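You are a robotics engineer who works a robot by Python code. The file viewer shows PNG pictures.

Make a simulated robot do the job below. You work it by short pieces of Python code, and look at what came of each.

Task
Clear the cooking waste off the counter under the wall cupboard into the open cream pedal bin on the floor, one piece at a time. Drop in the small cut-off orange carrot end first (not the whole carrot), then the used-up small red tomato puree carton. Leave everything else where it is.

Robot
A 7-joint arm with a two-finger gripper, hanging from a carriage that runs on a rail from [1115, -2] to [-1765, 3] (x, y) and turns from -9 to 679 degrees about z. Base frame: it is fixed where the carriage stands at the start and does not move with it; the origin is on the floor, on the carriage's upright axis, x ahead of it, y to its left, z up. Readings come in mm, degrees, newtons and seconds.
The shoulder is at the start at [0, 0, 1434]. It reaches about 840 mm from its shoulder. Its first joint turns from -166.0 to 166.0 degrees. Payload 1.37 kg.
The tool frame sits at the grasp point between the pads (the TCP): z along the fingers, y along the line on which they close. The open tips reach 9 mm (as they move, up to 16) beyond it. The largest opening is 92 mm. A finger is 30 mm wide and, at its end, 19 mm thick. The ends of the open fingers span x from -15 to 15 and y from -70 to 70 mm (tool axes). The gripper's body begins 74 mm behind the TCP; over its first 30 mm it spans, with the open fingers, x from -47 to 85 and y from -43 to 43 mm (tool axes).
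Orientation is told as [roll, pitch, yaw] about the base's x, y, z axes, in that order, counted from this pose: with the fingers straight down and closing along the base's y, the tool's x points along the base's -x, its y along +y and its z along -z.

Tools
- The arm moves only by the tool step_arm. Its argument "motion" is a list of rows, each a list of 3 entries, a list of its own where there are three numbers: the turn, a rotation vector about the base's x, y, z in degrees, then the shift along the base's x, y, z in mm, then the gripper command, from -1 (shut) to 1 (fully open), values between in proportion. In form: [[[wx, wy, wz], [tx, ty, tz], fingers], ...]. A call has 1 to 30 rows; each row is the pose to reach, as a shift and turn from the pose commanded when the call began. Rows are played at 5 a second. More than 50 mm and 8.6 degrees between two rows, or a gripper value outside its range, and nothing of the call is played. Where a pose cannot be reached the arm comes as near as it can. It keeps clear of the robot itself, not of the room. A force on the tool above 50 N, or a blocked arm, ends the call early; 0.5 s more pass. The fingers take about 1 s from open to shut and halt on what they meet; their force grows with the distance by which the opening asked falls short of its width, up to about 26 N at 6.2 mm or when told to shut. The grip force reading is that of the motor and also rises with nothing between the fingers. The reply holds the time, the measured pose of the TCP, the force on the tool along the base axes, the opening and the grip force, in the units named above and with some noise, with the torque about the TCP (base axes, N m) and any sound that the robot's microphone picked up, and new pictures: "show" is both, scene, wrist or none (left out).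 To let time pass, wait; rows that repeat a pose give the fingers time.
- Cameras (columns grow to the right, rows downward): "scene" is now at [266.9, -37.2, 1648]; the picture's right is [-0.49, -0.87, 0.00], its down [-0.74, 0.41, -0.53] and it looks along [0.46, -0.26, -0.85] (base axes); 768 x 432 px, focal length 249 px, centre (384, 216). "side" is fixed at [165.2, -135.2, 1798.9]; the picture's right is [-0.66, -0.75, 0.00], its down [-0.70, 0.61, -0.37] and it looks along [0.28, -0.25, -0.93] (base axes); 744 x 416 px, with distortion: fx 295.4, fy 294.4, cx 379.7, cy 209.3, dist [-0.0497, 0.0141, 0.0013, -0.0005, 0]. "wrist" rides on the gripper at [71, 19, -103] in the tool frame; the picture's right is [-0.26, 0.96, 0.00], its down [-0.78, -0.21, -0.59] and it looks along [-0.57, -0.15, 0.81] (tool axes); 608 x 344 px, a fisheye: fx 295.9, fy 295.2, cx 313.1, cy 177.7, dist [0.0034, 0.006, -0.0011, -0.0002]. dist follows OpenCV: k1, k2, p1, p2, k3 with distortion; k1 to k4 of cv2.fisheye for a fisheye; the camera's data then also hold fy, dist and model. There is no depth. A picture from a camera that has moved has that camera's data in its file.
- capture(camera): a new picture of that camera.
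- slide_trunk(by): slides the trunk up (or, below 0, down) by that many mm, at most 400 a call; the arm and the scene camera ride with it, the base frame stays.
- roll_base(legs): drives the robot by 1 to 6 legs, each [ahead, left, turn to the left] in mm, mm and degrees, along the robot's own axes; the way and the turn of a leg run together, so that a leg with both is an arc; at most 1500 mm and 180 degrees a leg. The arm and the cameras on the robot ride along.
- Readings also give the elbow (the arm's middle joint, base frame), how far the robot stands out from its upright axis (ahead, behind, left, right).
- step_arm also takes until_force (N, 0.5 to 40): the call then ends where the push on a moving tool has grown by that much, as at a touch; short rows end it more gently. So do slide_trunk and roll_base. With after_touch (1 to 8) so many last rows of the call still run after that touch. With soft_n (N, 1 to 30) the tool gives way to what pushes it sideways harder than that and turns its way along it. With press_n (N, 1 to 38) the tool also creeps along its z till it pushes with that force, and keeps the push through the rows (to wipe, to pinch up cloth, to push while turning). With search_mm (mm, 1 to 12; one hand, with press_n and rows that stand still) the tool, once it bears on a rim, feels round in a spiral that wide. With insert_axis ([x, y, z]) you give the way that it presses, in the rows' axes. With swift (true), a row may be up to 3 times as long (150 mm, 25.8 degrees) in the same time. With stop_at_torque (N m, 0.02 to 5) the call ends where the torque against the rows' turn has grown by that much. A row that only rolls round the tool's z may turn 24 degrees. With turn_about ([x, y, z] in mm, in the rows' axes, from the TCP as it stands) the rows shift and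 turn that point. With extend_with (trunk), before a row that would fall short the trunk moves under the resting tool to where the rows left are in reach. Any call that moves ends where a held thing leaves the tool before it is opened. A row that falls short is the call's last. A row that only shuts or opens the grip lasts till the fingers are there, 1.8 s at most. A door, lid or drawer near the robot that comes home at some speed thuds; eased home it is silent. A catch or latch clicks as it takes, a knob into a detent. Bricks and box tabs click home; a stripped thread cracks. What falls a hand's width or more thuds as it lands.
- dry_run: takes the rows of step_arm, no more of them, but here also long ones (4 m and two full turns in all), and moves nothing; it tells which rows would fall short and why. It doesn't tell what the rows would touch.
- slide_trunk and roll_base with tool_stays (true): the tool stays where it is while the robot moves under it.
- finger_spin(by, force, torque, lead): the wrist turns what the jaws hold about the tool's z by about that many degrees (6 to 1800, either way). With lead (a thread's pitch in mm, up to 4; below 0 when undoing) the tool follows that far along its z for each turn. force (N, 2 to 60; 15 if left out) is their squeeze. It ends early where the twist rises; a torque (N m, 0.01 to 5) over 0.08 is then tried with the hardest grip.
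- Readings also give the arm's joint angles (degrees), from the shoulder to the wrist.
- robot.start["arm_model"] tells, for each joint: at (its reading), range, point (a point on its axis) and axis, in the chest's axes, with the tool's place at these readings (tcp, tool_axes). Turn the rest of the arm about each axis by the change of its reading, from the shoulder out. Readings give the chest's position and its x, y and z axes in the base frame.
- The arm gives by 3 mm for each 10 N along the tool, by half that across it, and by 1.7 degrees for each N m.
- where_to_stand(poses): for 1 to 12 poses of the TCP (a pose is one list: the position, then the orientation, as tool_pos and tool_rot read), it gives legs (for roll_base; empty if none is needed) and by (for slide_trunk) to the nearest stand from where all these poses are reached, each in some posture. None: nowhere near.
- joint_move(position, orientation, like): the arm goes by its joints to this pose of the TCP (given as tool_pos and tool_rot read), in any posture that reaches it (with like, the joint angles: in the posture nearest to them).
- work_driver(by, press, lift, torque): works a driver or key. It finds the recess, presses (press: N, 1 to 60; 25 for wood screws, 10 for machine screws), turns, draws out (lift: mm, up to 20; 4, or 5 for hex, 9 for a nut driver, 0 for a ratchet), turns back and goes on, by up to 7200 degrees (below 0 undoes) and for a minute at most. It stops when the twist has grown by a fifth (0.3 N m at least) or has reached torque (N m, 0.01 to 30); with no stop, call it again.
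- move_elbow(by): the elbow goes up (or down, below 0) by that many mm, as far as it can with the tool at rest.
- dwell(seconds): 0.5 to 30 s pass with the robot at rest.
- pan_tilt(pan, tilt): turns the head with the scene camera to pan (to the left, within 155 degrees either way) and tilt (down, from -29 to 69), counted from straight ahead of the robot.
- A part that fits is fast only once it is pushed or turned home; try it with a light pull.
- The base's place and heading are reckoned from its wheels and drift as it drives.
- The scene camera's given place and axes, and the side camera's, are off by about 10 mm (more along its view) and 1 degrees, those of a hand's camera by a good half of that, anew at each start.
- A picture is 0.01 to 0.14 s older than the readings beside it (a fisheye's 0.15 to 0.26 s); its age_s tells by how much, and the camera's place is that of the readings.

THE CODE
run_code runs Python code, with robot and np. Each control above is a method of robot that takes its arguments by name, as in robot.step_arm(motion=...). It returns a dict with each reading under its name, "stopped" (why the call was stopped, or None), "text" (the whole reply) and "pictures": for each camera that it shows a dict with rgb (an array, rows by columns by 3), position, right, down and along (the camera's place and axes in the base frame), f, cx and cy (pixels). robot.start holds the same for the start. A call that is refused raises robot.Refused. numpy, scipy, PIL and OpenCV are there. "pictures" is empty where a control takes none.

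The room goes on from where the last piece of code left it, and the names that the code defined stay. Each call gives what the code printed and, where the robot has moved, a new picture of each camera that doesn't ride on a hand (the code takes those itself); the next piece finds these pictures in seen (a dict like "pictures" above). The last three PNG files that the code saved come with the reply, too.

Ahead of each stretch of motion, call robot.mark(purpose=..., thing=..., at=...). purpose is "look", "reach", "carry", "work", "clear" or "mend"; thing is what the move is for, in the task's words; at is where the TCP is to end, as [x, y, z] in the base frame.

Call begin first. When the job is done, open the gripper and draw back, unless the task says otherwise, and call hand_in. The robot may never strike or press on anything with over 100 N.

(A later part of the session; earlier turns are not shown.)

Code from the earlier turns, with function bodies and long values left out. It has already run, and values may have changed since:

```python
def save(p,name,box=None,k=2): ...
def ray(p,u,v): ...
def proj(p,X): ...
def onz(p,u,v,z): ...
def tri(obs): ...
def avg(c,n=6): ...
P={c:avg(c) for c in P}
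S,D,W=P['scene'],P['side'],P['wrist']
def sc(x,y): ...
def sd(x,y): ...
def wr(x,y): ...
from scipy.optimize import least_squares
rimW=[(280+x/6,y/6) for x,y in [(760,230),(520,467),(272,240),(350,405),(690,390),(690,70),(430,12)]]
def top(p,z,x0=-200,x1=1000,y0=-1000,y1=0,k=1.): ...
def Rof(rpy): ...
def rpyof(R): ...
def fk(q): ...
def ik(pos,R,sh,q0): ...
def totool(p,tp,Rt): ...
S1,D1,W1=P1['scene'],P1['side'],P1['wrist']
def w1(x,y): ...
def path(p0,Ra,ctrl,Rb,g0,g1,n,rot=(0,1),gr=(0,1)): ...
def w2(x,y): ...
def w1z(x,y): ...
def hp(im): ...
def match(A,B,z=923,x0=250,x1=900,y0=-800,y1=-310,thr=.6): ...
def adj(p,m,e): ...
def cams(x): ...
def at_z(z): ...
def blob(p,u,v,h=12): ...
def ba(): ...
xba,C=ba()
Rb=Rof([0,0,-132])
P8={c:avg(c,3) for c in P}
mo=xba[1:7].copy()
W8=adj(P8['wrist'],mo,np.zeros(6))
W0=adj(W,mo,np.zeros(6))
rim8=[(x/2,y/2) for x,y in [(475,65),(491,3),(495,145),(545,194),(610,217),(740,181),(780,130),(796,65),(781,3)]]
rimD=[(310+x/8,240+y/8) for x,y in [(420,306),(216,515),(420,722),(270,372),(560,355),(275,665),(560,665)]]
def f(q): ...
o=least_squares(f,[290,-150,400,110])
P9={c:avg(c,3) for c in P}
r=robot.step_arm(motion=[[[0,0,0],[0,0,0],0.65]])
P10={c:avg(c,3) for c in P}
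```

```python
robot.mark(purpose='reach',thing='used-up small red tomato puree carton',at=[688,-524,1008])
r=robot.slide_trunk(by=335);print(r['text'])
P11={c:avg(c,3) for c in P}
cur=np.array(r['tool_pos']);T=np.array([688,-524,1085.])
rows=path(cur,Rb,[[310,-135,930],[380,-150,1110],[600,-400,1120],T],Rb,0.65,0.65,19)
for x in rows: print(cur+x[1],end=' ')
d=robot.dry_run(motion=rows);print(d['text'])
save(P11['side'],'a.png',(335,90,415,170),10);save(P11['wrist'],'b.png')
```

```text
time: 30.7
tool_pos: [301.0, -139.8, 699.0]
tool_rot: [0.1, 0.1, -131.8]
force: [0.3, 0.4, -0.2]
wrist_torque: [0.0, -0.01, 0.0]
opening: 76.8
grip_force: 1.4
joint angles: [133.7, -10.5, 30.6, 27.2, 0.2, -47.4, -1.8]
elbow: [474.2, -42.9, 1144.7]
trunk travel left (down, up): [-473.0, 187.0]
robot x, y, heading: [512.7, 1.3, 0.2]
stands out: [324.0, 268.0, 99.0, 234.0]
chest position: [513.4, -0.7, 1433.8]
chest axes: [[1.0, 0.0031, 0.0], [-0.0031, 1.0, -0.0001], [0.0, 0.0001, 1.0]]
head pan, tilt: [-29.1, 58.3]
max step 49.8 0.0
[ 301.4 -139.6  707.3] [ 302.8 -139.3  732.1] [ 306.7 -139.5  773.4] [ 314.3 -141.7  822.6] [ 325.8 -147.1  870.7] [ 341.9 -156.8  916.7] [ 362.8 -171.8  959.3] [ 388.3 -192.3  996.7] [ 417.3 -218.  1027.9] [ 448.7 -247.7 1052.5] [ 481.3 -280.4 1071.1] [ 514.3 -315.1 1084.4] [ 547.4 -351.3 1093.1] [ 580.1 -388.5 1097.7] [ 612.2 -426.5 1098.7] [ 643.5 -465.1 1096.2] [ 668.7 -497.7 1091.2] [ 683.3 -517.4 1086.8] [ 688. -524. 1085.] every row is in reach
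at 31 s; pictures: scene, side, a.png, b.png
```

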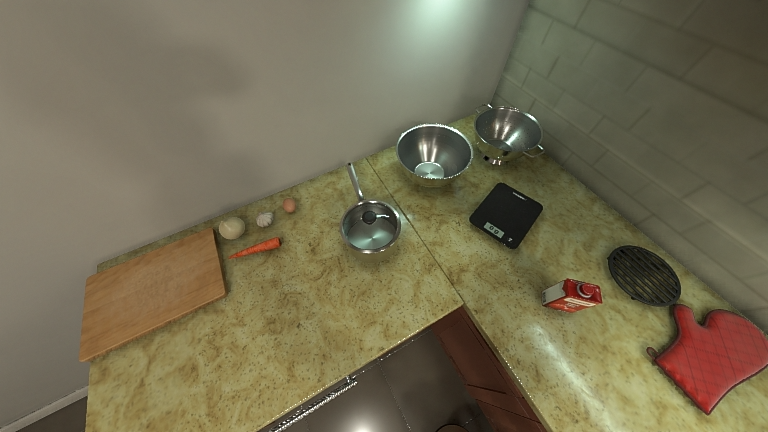

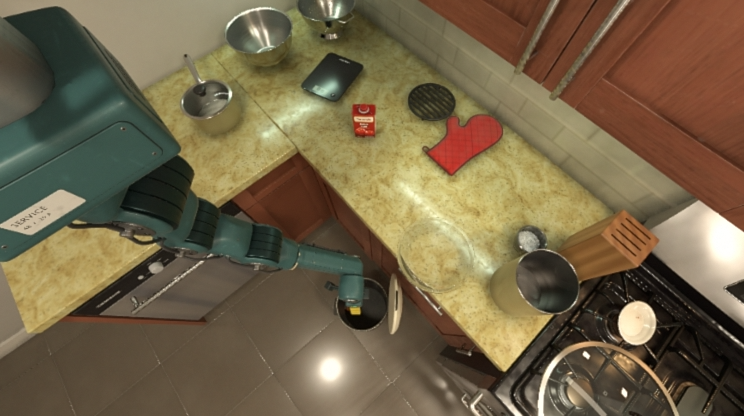

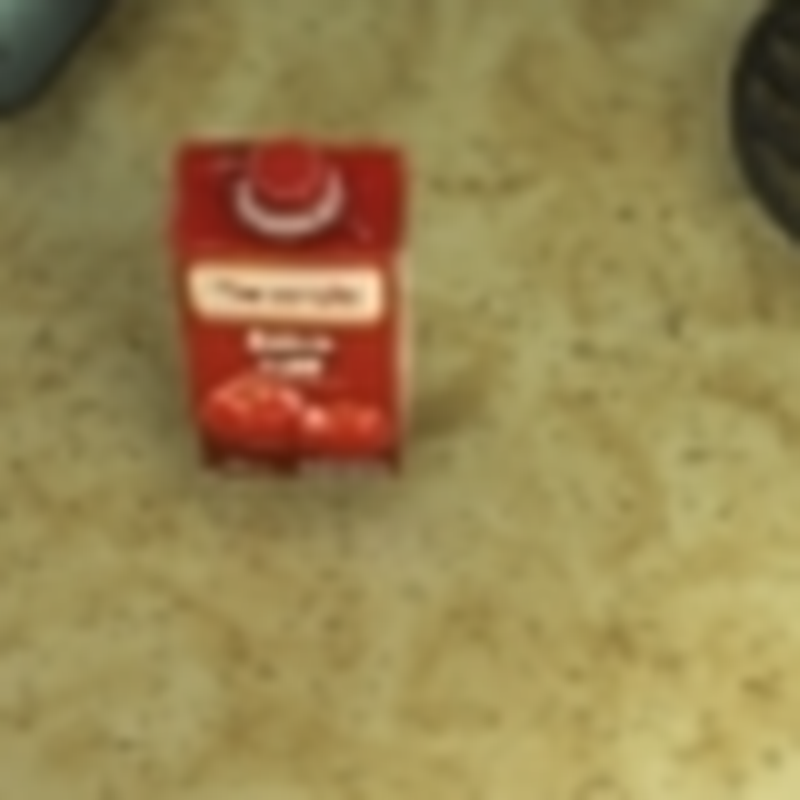

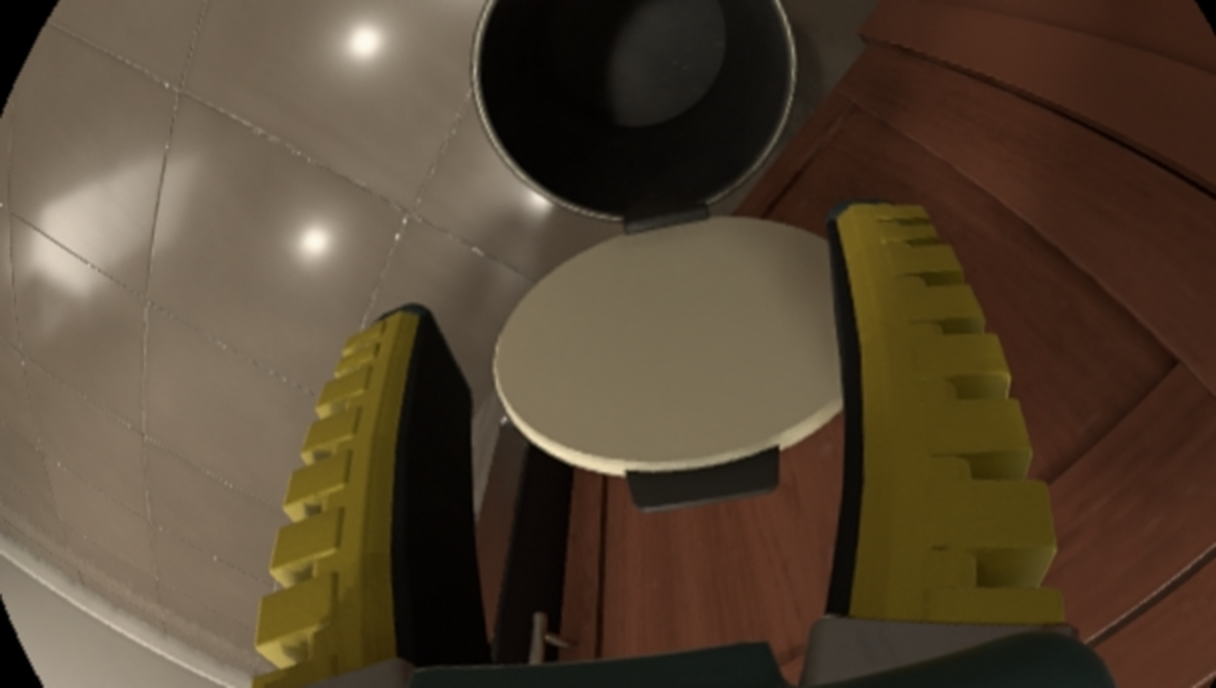

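```python
cur=np.array([300.3,-139.3,699.6])
rows=path(cur,Rb,[[315,-135,930],[400,-160,1060],[620,-430,1140],T],Rb,0.65,0.65,20)
for x in rows: print(cur+x[1],end=' ')
d=robot.dry_run(motion=rows);print(d['text']);assert 'every row' in d['text']
robot.mark(purpose='reach',thing='used-up small red tomato puree carton',at=[688,-524,1008])
r=robot.step_arm(motion=rows);print(r['text']);cur=T
P12={c:avg(c,4) for c in P};r12=r
save(P12['wrist'],'a.png');save(P12['side'],'b.png',(300,40,440,170),6)
```

```text
max step 45.8 0.0
[ 300.8 -139.2  707.2] [ 302.8 -139.   730. ] [ 307.6 -139.4  767.9] [ 316.3 -142.   812.8] [ 328.8 -147.9  856.4] [ 345.4 -157.9  897.9] [ 365.9 -172.5  936.1] [ 389.7 -191.6  970.2] [ 415.9 -214.7  999.8] [ 443.7 -240.9 1025.1] [ 472.4 -269.6 1046.3] [ 501.6 -300.3 1063.8] [ 531.1 -332.4 1078. ] [ 560.5 -365.7 1088.8] [ 589.9 -400.  1096.5] [ 619.  -435.2 1100.4] [ 647.6 -470.9 1099.9] [ 670.8 -500.8 1094.6] [ 683.9 -518.3 1088. ] [ 688. -524. 1085.] every row is in reach
time: 35.3
tool_pos: [688.6, -524.1, 1085.7]
tool_rot: [0.1, 0.1, -131.8]
force: [0.0, -0.1, 0.3]
wrist_torque: [0.01, 0.03, -0.01]
opening: 76.8
grip_force: 1.2
joint angles: [65.6, 37.7, 41.7, 16.1, 0.1, -95.5, 66.5]
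elbow: [618.7, -229.3, 1316.8]
joints allow a turn about the tool's z of: [100.0, -230.0]
trunk travel left (down, up): [-473.0, 187.0]
robot x, y, heading: [512.7, 1.3, 0.2]
stands out: [324.0, 94.0, 96.0, 574.0]
chest position: [513.4, -0.8, 1433.7]
chest axes: [[1.0, 0.0031, 0.0], [-0.0031, 1.0, 0.0], [0.0, 0.0, 1.0]]
head pan, tilt: [-29.1, 58.3]
at 35 s; pictures: scene, side, a.png, b.png
```

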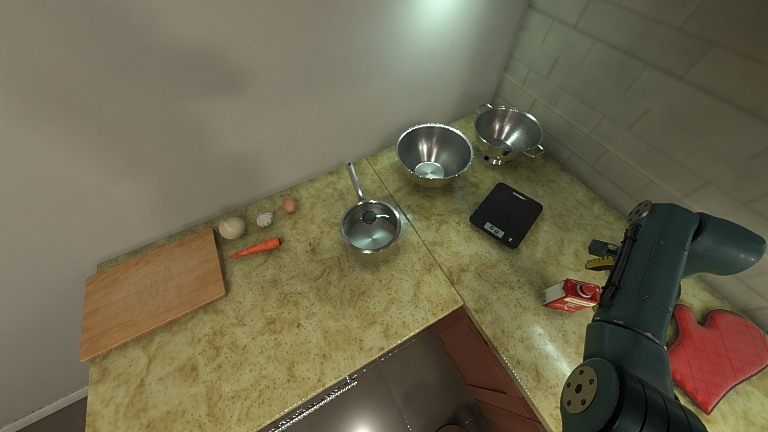

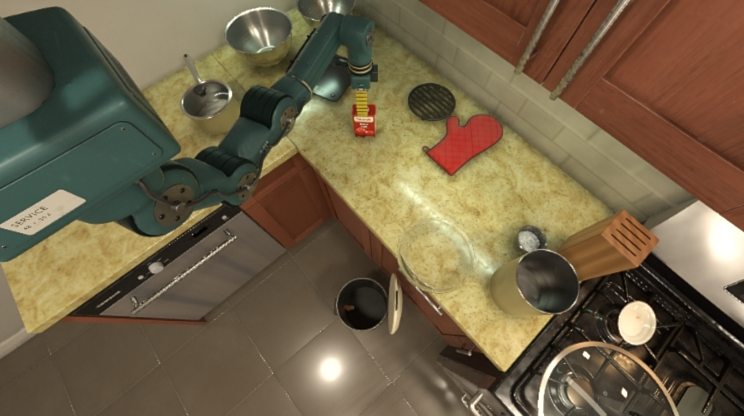

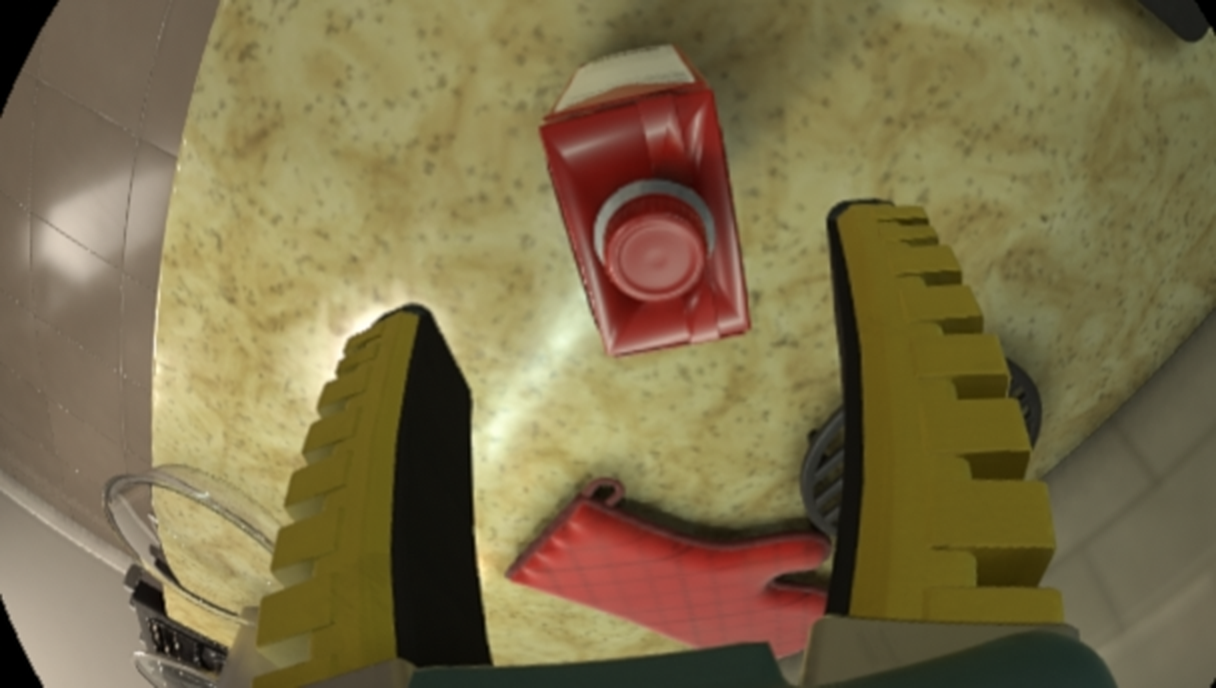

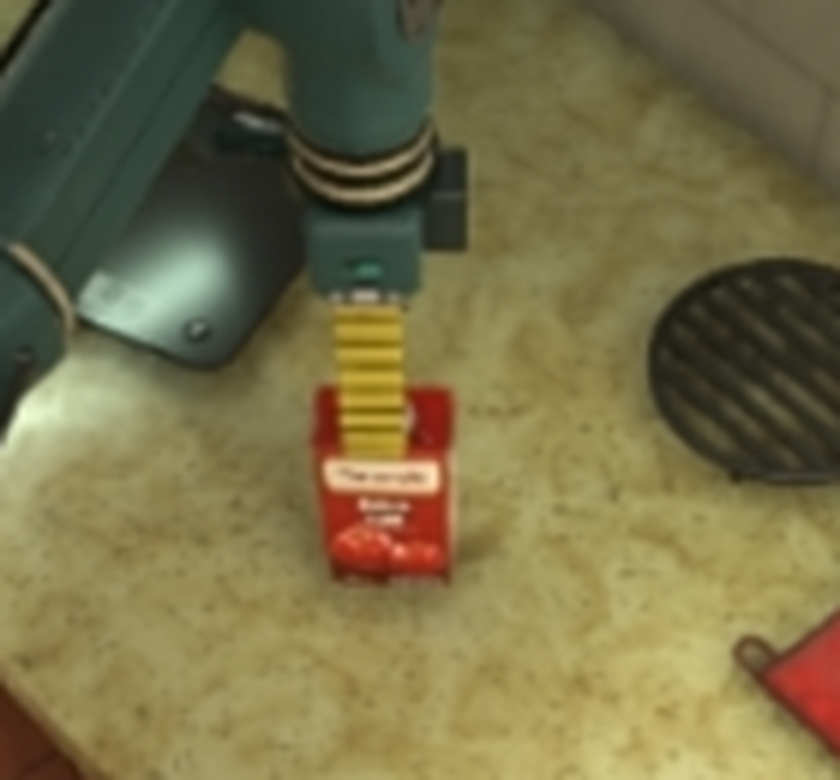

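```python
Wc=adj(P12['wrist'],mo,np.zeros(6));Wa=adj(W1,mo,np.zeros(6))
cs=[(541,127),(712,88),(750,331),(609,356)]
print(tri([(Wc,541/2,127/2),(Wa,*w1z(398,843)[1:])]),tri([(Wc,356,44),(Wa,*w1z(403,1040)[1:])]),tri([(Wc,304.5,178),(Wa,*w1z(85,680)[1:])]),'cap',tri([(Wc,328,129),(Wa,*w1z(187,912)[1:])]))
Q=np.array([onz(Wc,u/2,v/2,1040) for u,v in cs]);print(Q,Q.mean(0))
d=(Q[0]+Q[1]-Q[2]-Q[3])/2;print(np.degrees(np.arctan2(d[1],d[0]))-180,np.linalg.norm(d),np.linalg.norm(Q[0]-Q[1]))
```

```text
(array([ 699.7, -488.9, 1038.7]), [np.float64(1.7436223621661213), np.float64(1.743622362166105)]) (array([ 731.6, -518.8, 1039.6]), [np.float64(1.9565756656428768), np.float64(1.956575665642922)]) (array([ 649.9, -541.2, 1040. ]), [np.float64(1.5767487514986938), np.float64(1.5767487514988592)]) cap (array([ 690.5, -529.8, 1054. ]), [np.float64(1.699152570355373), np.float64(1.6991525703553838)])
[[ 701.8 -488.2 1040. ]
 [ 733.4 -517.9 1040. ]
 [ 682.7 -570.6 1040. ]
 [ 651.6 -540.3 1040. ]] [ 692.4 -529.3 1040. ]
-133.9435508294744 72.72475029455398 43.41636412833251
at 35 s; pictures: none, as the robot has not moved
```

```python
cur=np.array([688.3,-524.1,1085.3]);T=np.array([691.3,-529,1006.]);Rk=Rof([0,0,-134])
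rows=path(cur,Rb,[[691.3,-529,1060],T],Rk,0.65,0.55,6,rot=(0,.5))
d=robot.dry_run(motion=rows);assert 'every row' in d['text'],d['text']
robot.mark(purpose='reach',thing='used-up small red tomato puree carton',at=T.tolist())
r=robot.step_arm(motion=rows);print(r['text']);cur=T
save(avg('wrist',3),'a.png')
```

```text
max step 22.1 1.1
time: 36.9
tool_pos: [691.3, -529.1, 1005.6]
tool_rot: [-0.1, -0.2, -134.2]
force: [0.0, -0.9, -0.6]
wrist_torque: [0.0, -0.02, -0.02]
opening: 71.5
grip_force: 1.9
joint angles: [65.4, 45.4, 24.1, 12.9, -0.3, -82.5, 69.0]
elbow: [627.6, -247.1, 1304.5]
joints allow a turn about the tool's z of: [100.0, -240.0]
trunk travel left (down, up): [-473.0, 187.0]
robot x, y, heading: [512.7, 1.3, 0.2]
stands out: [324.0, 94.0, 96.0, 578.0]
chest position: [513.4, -0.7, 1433.7]
chest axes: [[1.0, 0.0031, 0.0], [-0.0031, 1.0, 0.0], [0.0, 0.0, 1.0]]
head pan, tilt: [-29.1, 58.3]
at 37 s; pictures: scene, side, a.png
```

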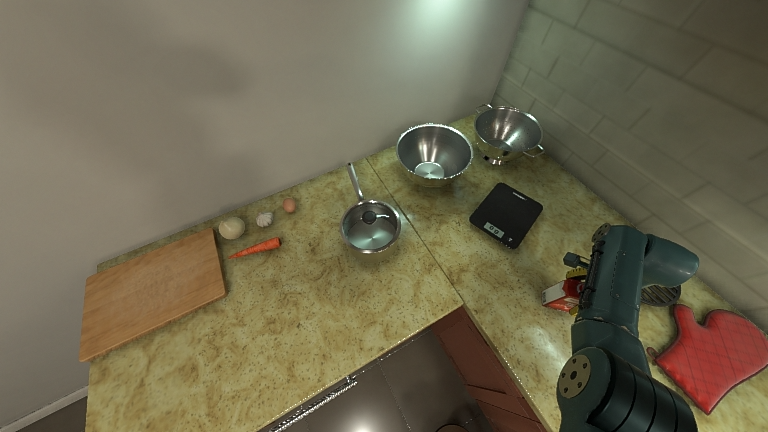

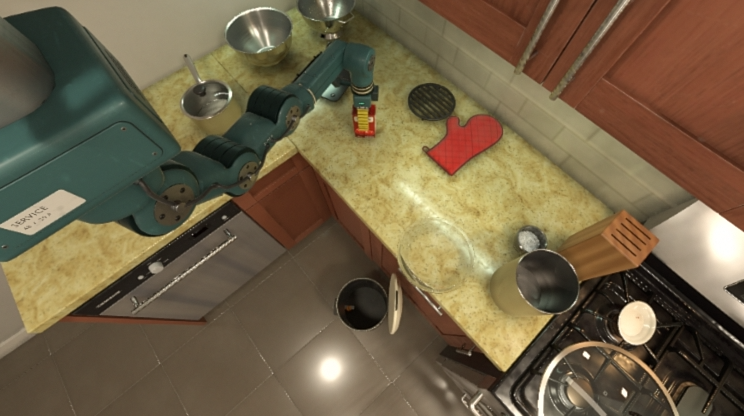

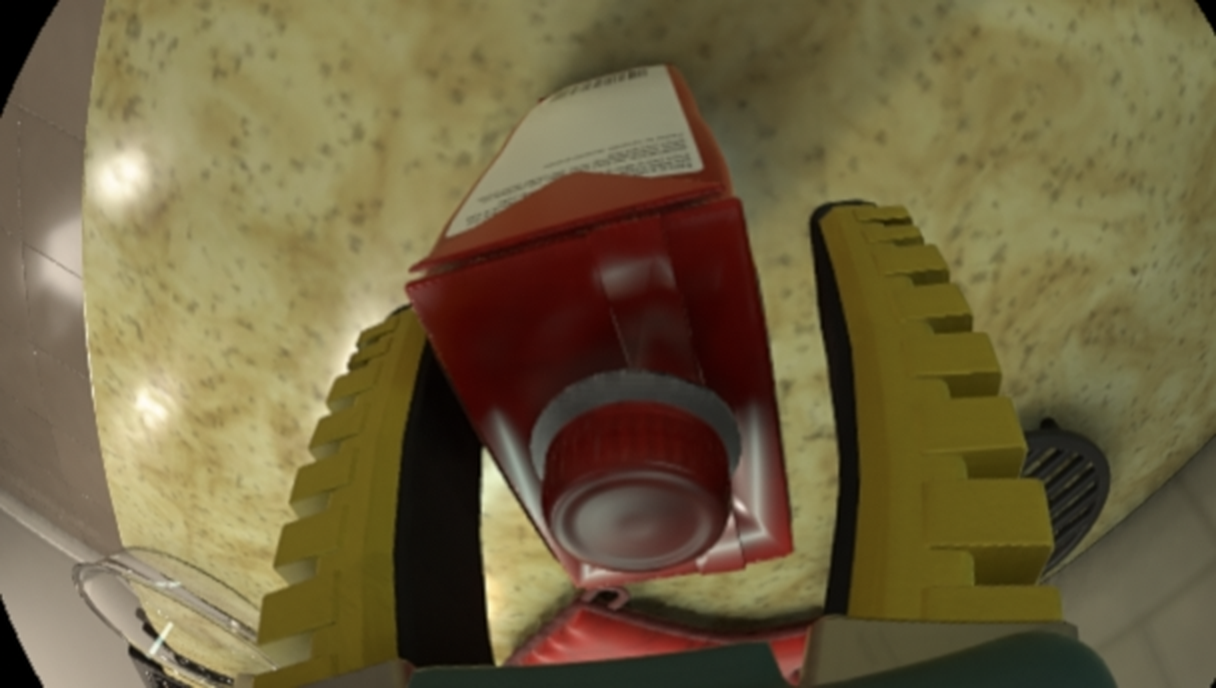

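```python
r=robot.step_arm(motion=[[[0,0,0],[0,0,0],-0.28]]);print(r['text'])
save(avg('wrist',3),'a.png')
cur=np.array([691.3,-529.1,1005.7]);T=np.array([300,-140,700.])
rows=path(cur,Rk,[[680,-510,1110],[520,-290,1070],[370,-130,1120],[302,-135,960],T],Rk,-0.28,-0.28,22)
for x in rows: print(cur+x[1],end=' ')
d=robot.dry_run(motion=rows);print(d['text'])
```

```text
time: 37.6
tool_pos: [691.4, -529.4, 1006.5]
tool_rot: [-0.1, -0.2, -134.2]
force: [-0.2, 0.5, 2.6]
mean force: [0.13, -0.02, 0.61]
wrist_torque: [-0.03, 0.0, 0.02]
opening: 42.4
grip_force: 23.5
joint angles: [65.4, 45.4, 24.2, 12.9, -0.3, -82.6, 69.0]
elbow: [627.6, -246.6, 1303.3]
joints allow a turn about the tool's z of: [100.0, -240.0]
trunk travel left (down, up): [-473.0, 187.0]
robot x, y, heading: [512.7, 1.3, 0.2]
stands out: [324.0, 94.0, 96.0, 575.0]
chest position: [513.4, -0.7, 1433.8]
chest axes: [[1.0, 0.0031, 0.0], [-0.0031, 1.0, 0.0], [0.0, 0.0, 1.0]]
head pan, tilt: [-29.1, 58.3]
max step 44.1 0.0
[ 690.2 -527.4 1012.8] [ 683.5 -517.6 1031.2] [ 665.6 -492.8 1051.2] [ 640.2 -459.2 1064.4] [ 613.5 -425.  1071.8] [ 585.8 -390.8 1075.7] [ 557.5 -356.9 1076.9] [ 528.6 -323.6 1075.4] [ 499.1 -291.1 1071.2] [ 469.2 -259.6 1063.4] [ 439.  -229.9 1051.1] [ 409.3 -202.8 1032.9] [ 381.4 -179.8 1007.7] [ 357.2 -162.3  975.4] [ 337.8 -150.6  937.6] [ 323.5 -143.6  896.5] [ 313.3 -140.2  853.7] [ 306.6 -138.9  810.1] [ 302.4 -138.9  766.1] [ 300.6 -139.4  729.4] [ 300.1 -139.9  707.4] [ 300. -140.  700.] every row is in reach
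at 38 s; pictures: scene, side, a.png
```

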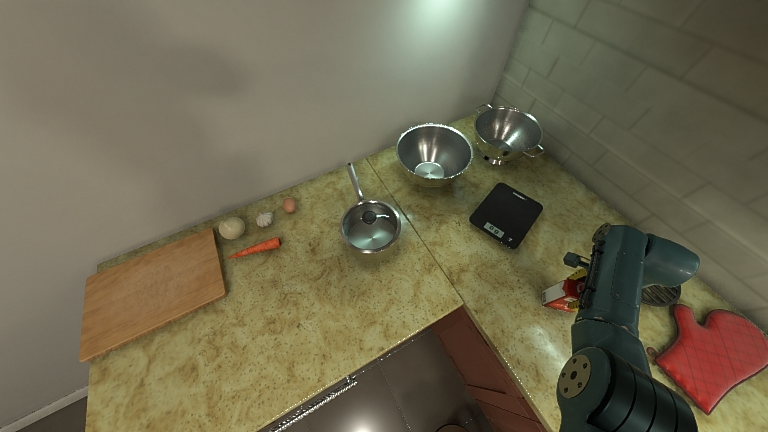

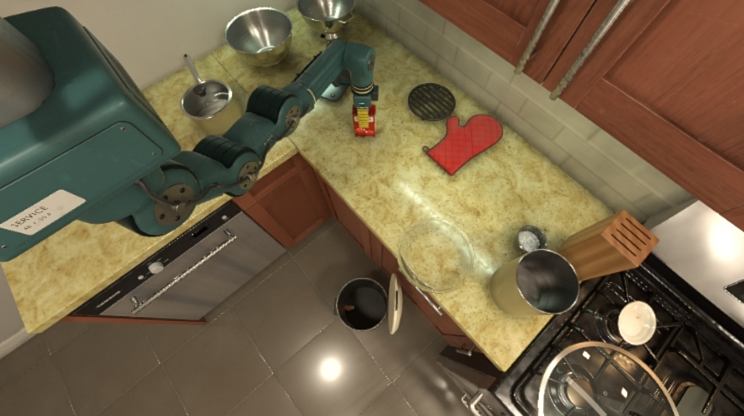

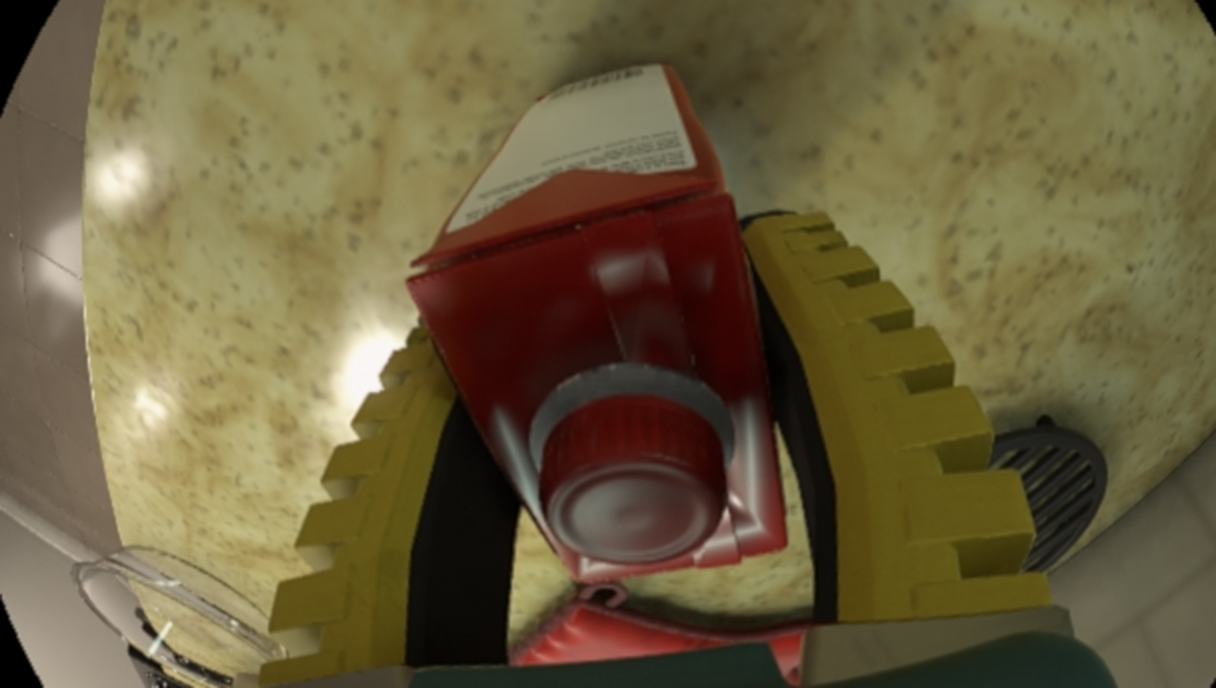

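```python
robot.mark(purpose='carry',thing='used-up small red tomato puree carton',at=[300,-140,375])
r=robot.step_arm(motion=rows);print(r['text']);cur=T
save(avg('wrist',3),'a.png');save(avg('side',3),'b.png',(290,230,440,360),6)
```

```text
time: 42.5
tool_pos: [298.9, -141.5, 701.6]
tool_rot: [0.1, -0.1, -134.1]
force: [-0.3, 0.0, -0.2]
wrist_torque: [0.04, -0.01, -0.04]
opening: 41.9
grip_force: 27.4
joint angles: [133.7, -10.7, 26.9, 34.0, 0.1, -50.0, 0.5]
elbow: [480.8, -34.6, 1137.6]
joints allow a turn about the tool's z of: [170.0, -170.0]
trunk travel left (down, up): [-473.0, 187.0]
robot x, y, heading: [512.7, 1.3, 0.2]
stands out: [324.0, 263.0, 98.0, 234.0]
chest position: [513.9, 0.1, 1430.7]
chest axes: [[1.0, 0.0031, 0.0], [-0.0031, 1.0, -0.0001], [0.0, 0.0001, 1.0]]
head pan, tilt: [-29.1, 58.3]
at 42 s; pictures: scene, side, a.png, b.png
```

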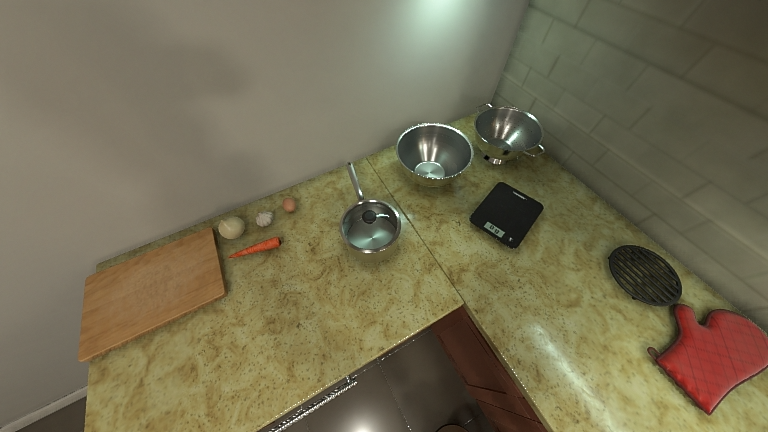

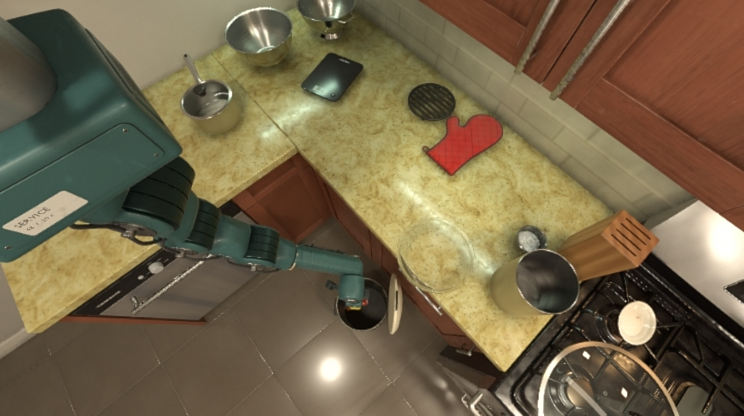

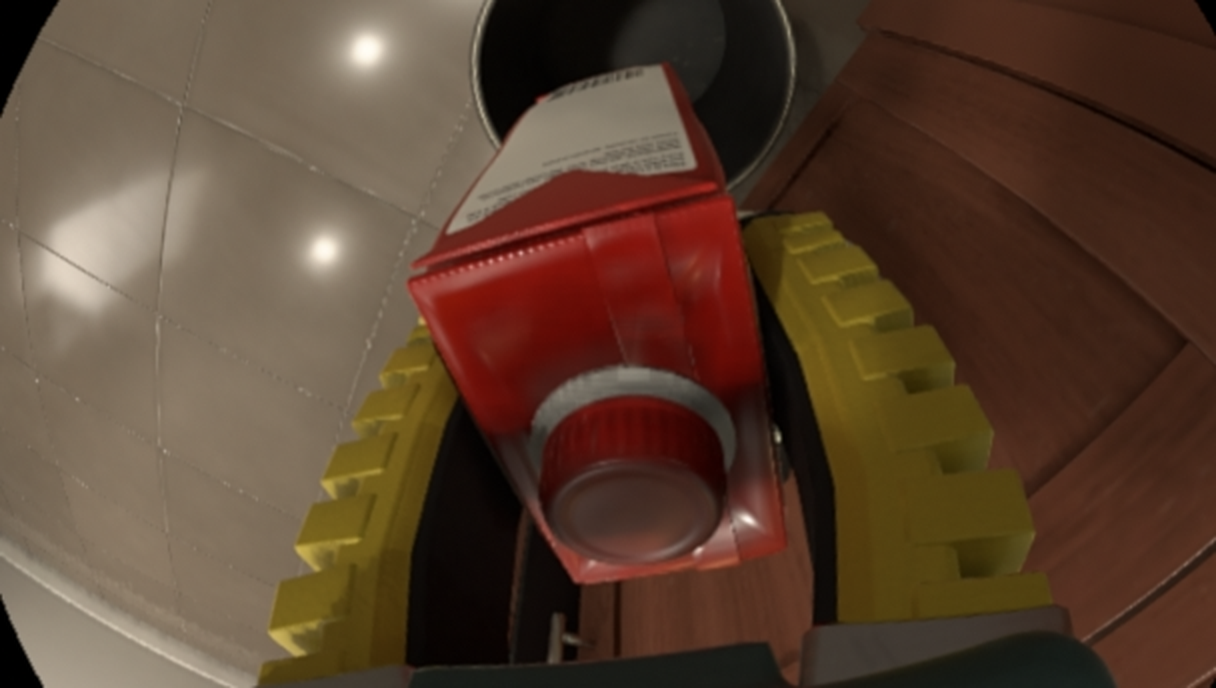

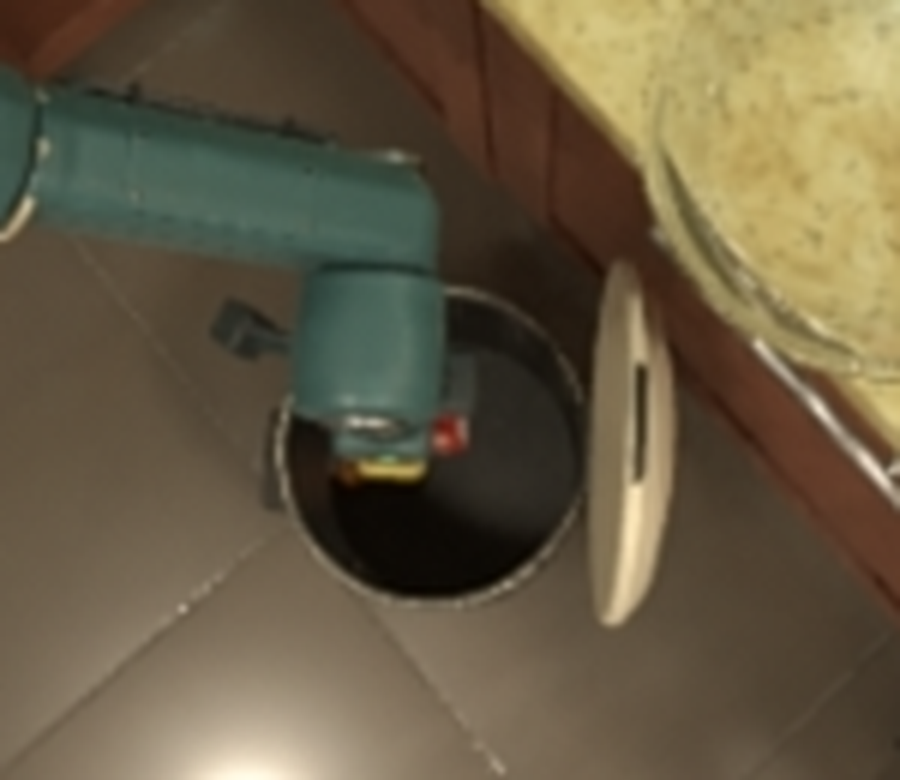

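```python
robot.mark(purpose='carry',thing='used-up small red tomato puree carton',at=[299,-141,366])
r=robot.slide_trunk(by=-335);print(r['text'])
save(avg('wrist',3),'a.png');save(avg('side',3),'b.png',(290,230,440,360),6)
```

```text
time: 46.9
tool_pos: [299.4, -139.9, 365.6]
tool_rot: [0.1, 0.0, -134.1]
force: [0.0, -0.1, -0.3]
wrist_torque: [0.01, -0.01, 0.02]
opening: 41.9
grip_force: 26.8
joint angles: [133.6, -8.3, 21.6, 37.0, 0.1, -50.3, 0.6]
elbow: [481.0, -34.4, 800.7]
trunk travel left (down, up): [-138.0, 522.0]
robot x, y, heading: [512.7, 1.3, 0.2]
stands out: [324.0, 262.0, 96.0, 235.0]
chest position: [514.0, -1.2, 1100.4]
chest axes: [[1.0, 0.0031, 0.0], [-0.0031, 1.0, 0.0], [0.0, 0.0, 1.0]]
head pan, tilt: [-29.1, 58.3]
at 47 s; pictures: scene, side, a.png, b.png
```

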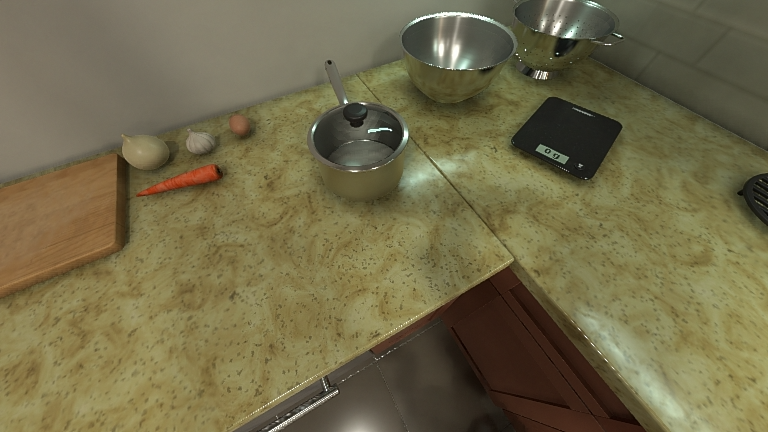

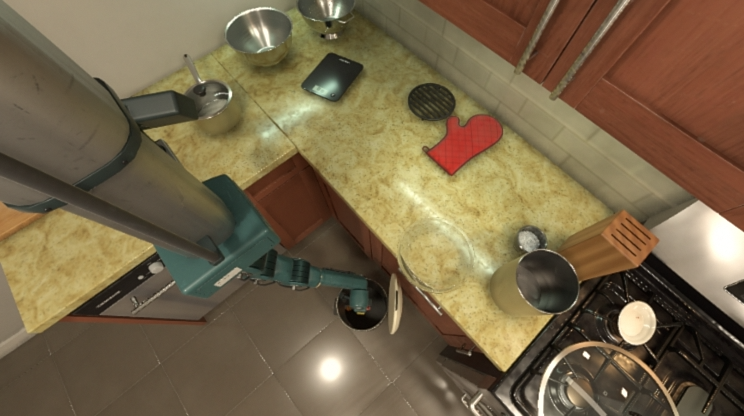

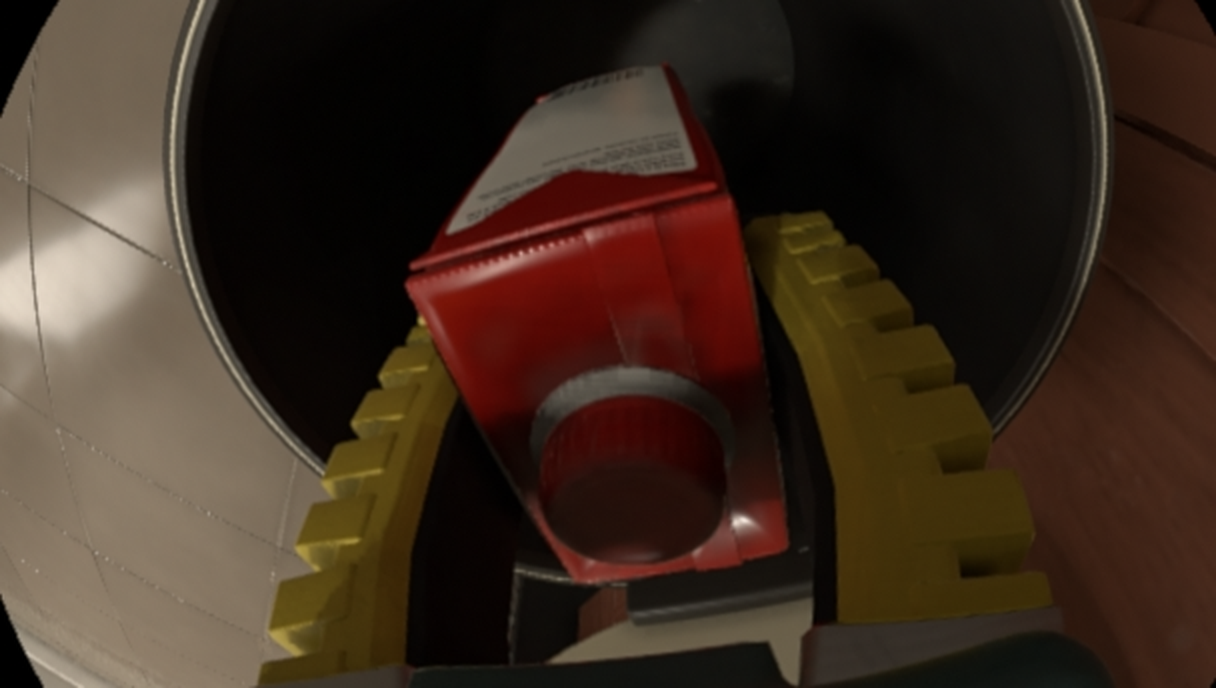

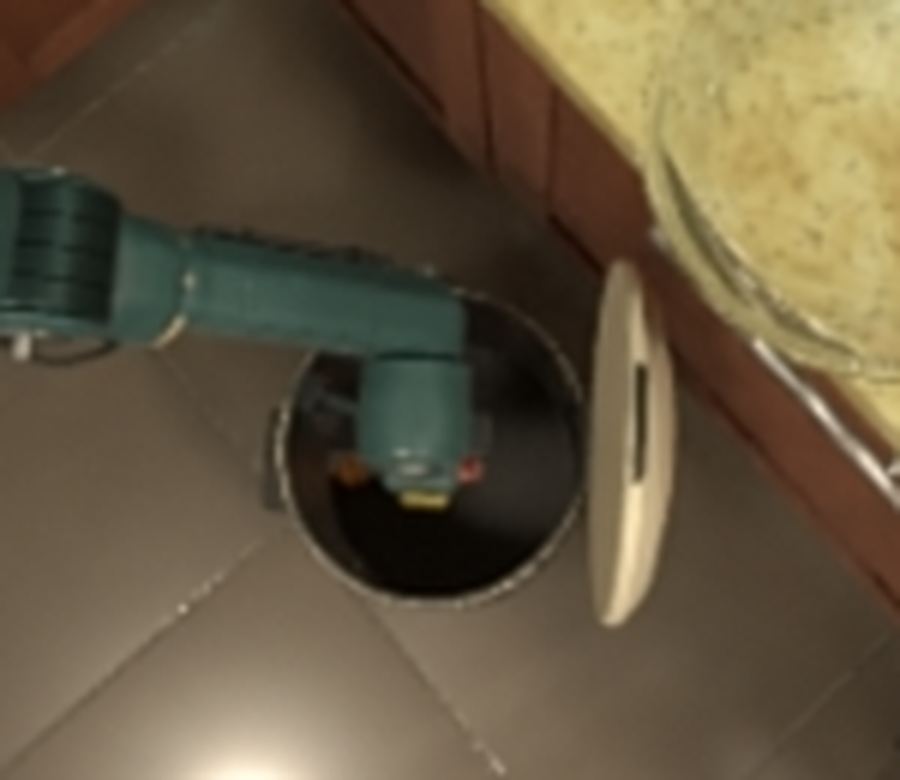

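```python
robot.mark(purpose='clear',thing='used-up small red tomato puree carton',at=[300,-140,700])
r=robot.step_arm(motion=[[[0,0,0],[0,0,0],1]]);print(r['text'])
save(avg('wrist',2),'c.png')
assert r['stopped'] is None and r['opening']>80
r=robot.slide_trunk(by=335);print(r['text'])
PE={c:avg(c,4) for c in P}
save(PE['wrist'],'a.png');save(PE['side'],'b.png',(290,230,440,360),6)
```

```text
time: 47.6
tool_pos: [299.3, -140.0, 366.1]
tool_rot: [0.1, 0.0, -134.1]
force: [0.2, 0.0, 0.5]
mean force: [-0.13, 0.34, -0.12]
wrist_torque: [0.0, 0.01, 0.0]
opening: 92.0
grip_force: 0.0
joint angles: [133.6, -8.5, 21.8, 37.1, 0.1, -50.4, 0.6]
elbow: [481.9, -34.0, 802.3]
joints allow a turn about the tool's z of: [170.0, -170.0]
trunk travel left (down, up): [-138.0, 522.0]
robot x, y, heading: [512.7, 1.3, 0.2]
stands out: [324.0, 276.0, 96.0, 235.0]
chest position: [514.0, -1.2, 1100.4]
chest axes: [[1.0, 0.0031, 0.0], [-0.0031, 1.0, 0.0], [0.0, 0.0, 1.0]]
head pan, tilt: [-29.1, 58.3]
heard: thud
time: 52.1
tool_pos: [299.7, -139.6, 701.5]
tool_rot: [0.1, 0.0, -134.1]
force: [0.0, 1.1, 0.7]
wrist_torque: [-0.02, 0.02, 0.0]
opening: 92.0
grip_force: 0.0
joint angles: [133.6, -9.2, 23.4, 36.0, 0.1, -50.2, 0.6]
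elbow: [483.6, -34.0, 1138.3]
trunk travel left (down, up): [-473.0, 187.0]
robot x, y, heading: [512.7, 1.3, 0.2]
stands out: [324.0, 275.0, 96.0, 234.0]
chest position: [515.0, -1.9, 1434.0]
chest axes: [[1.0, 0.0031, 0.0001], [-0.0031, 1.0, 0.0], [-0.0001, 0.0, 1.0]]
head pan, tilt: [-29.1, 58.3]
at 52 s; pictures: scene, side, c.png, a.png, b.png
```

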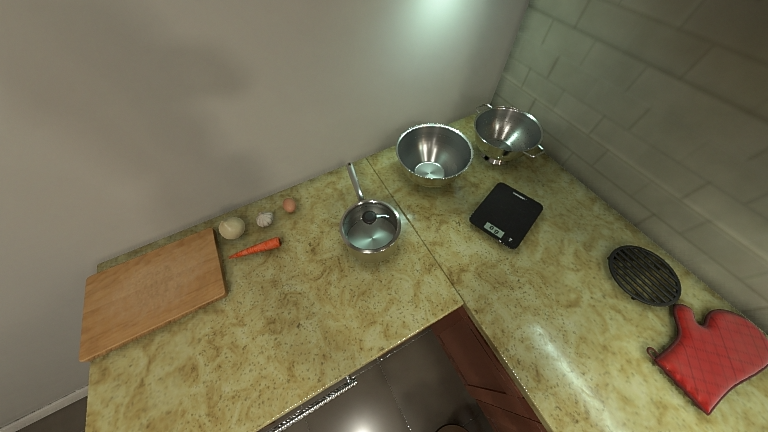

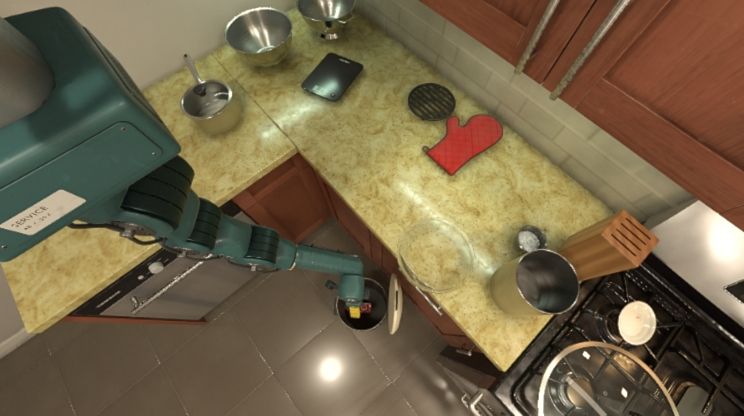

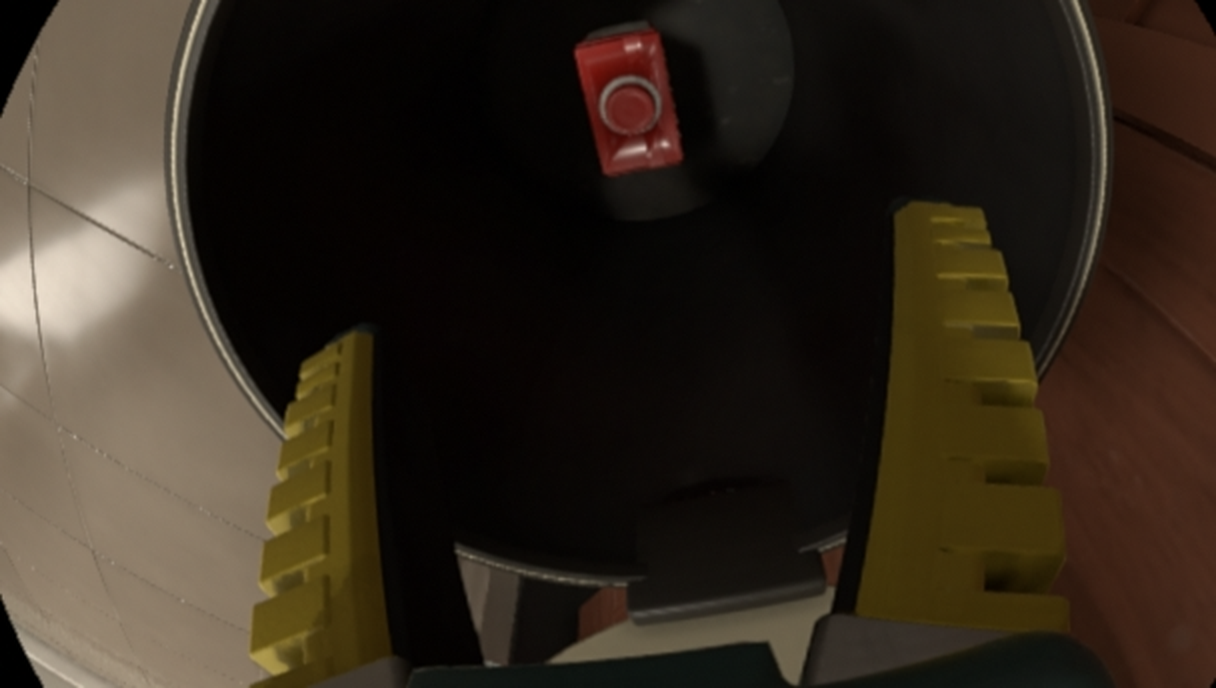

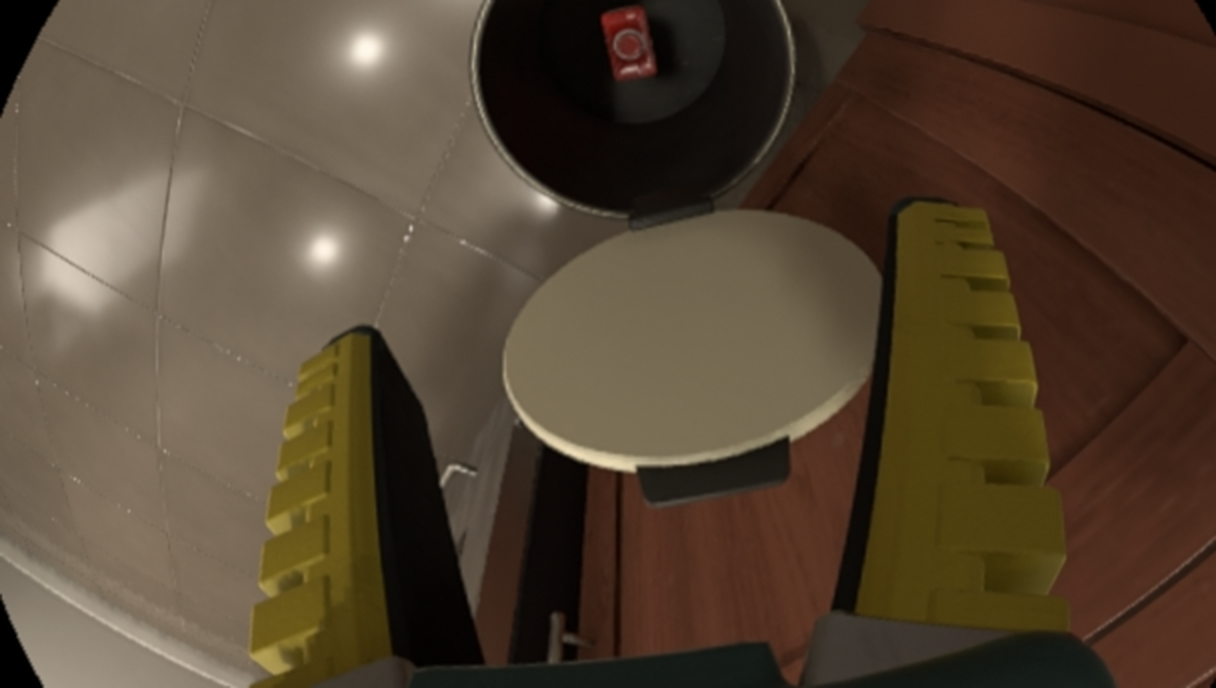

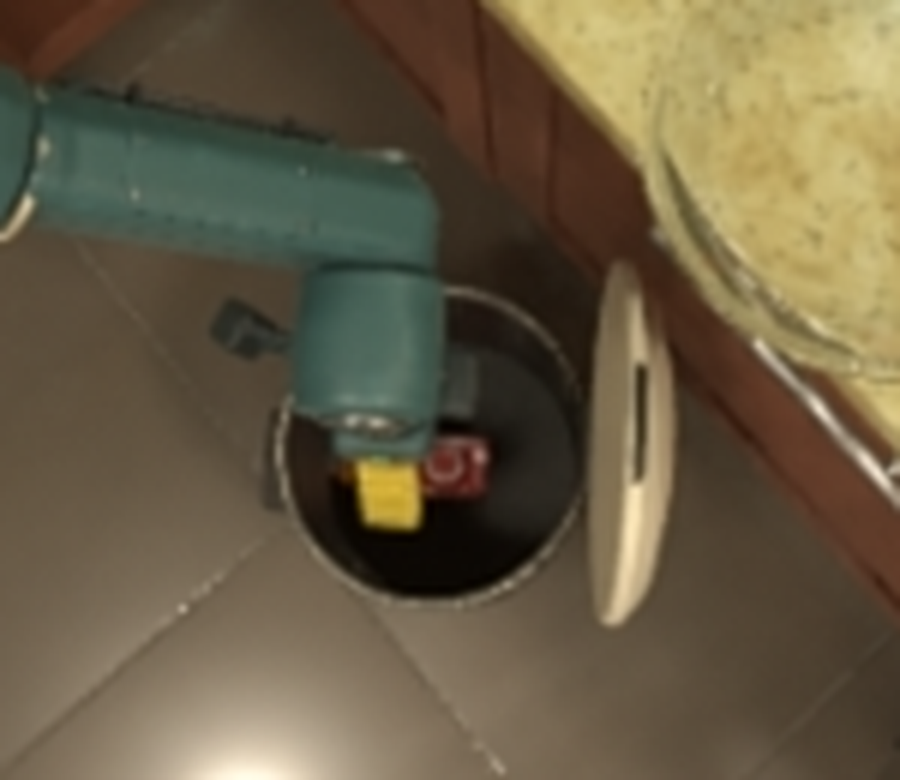

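Request:
hand_in()

```text
Handed in.
```

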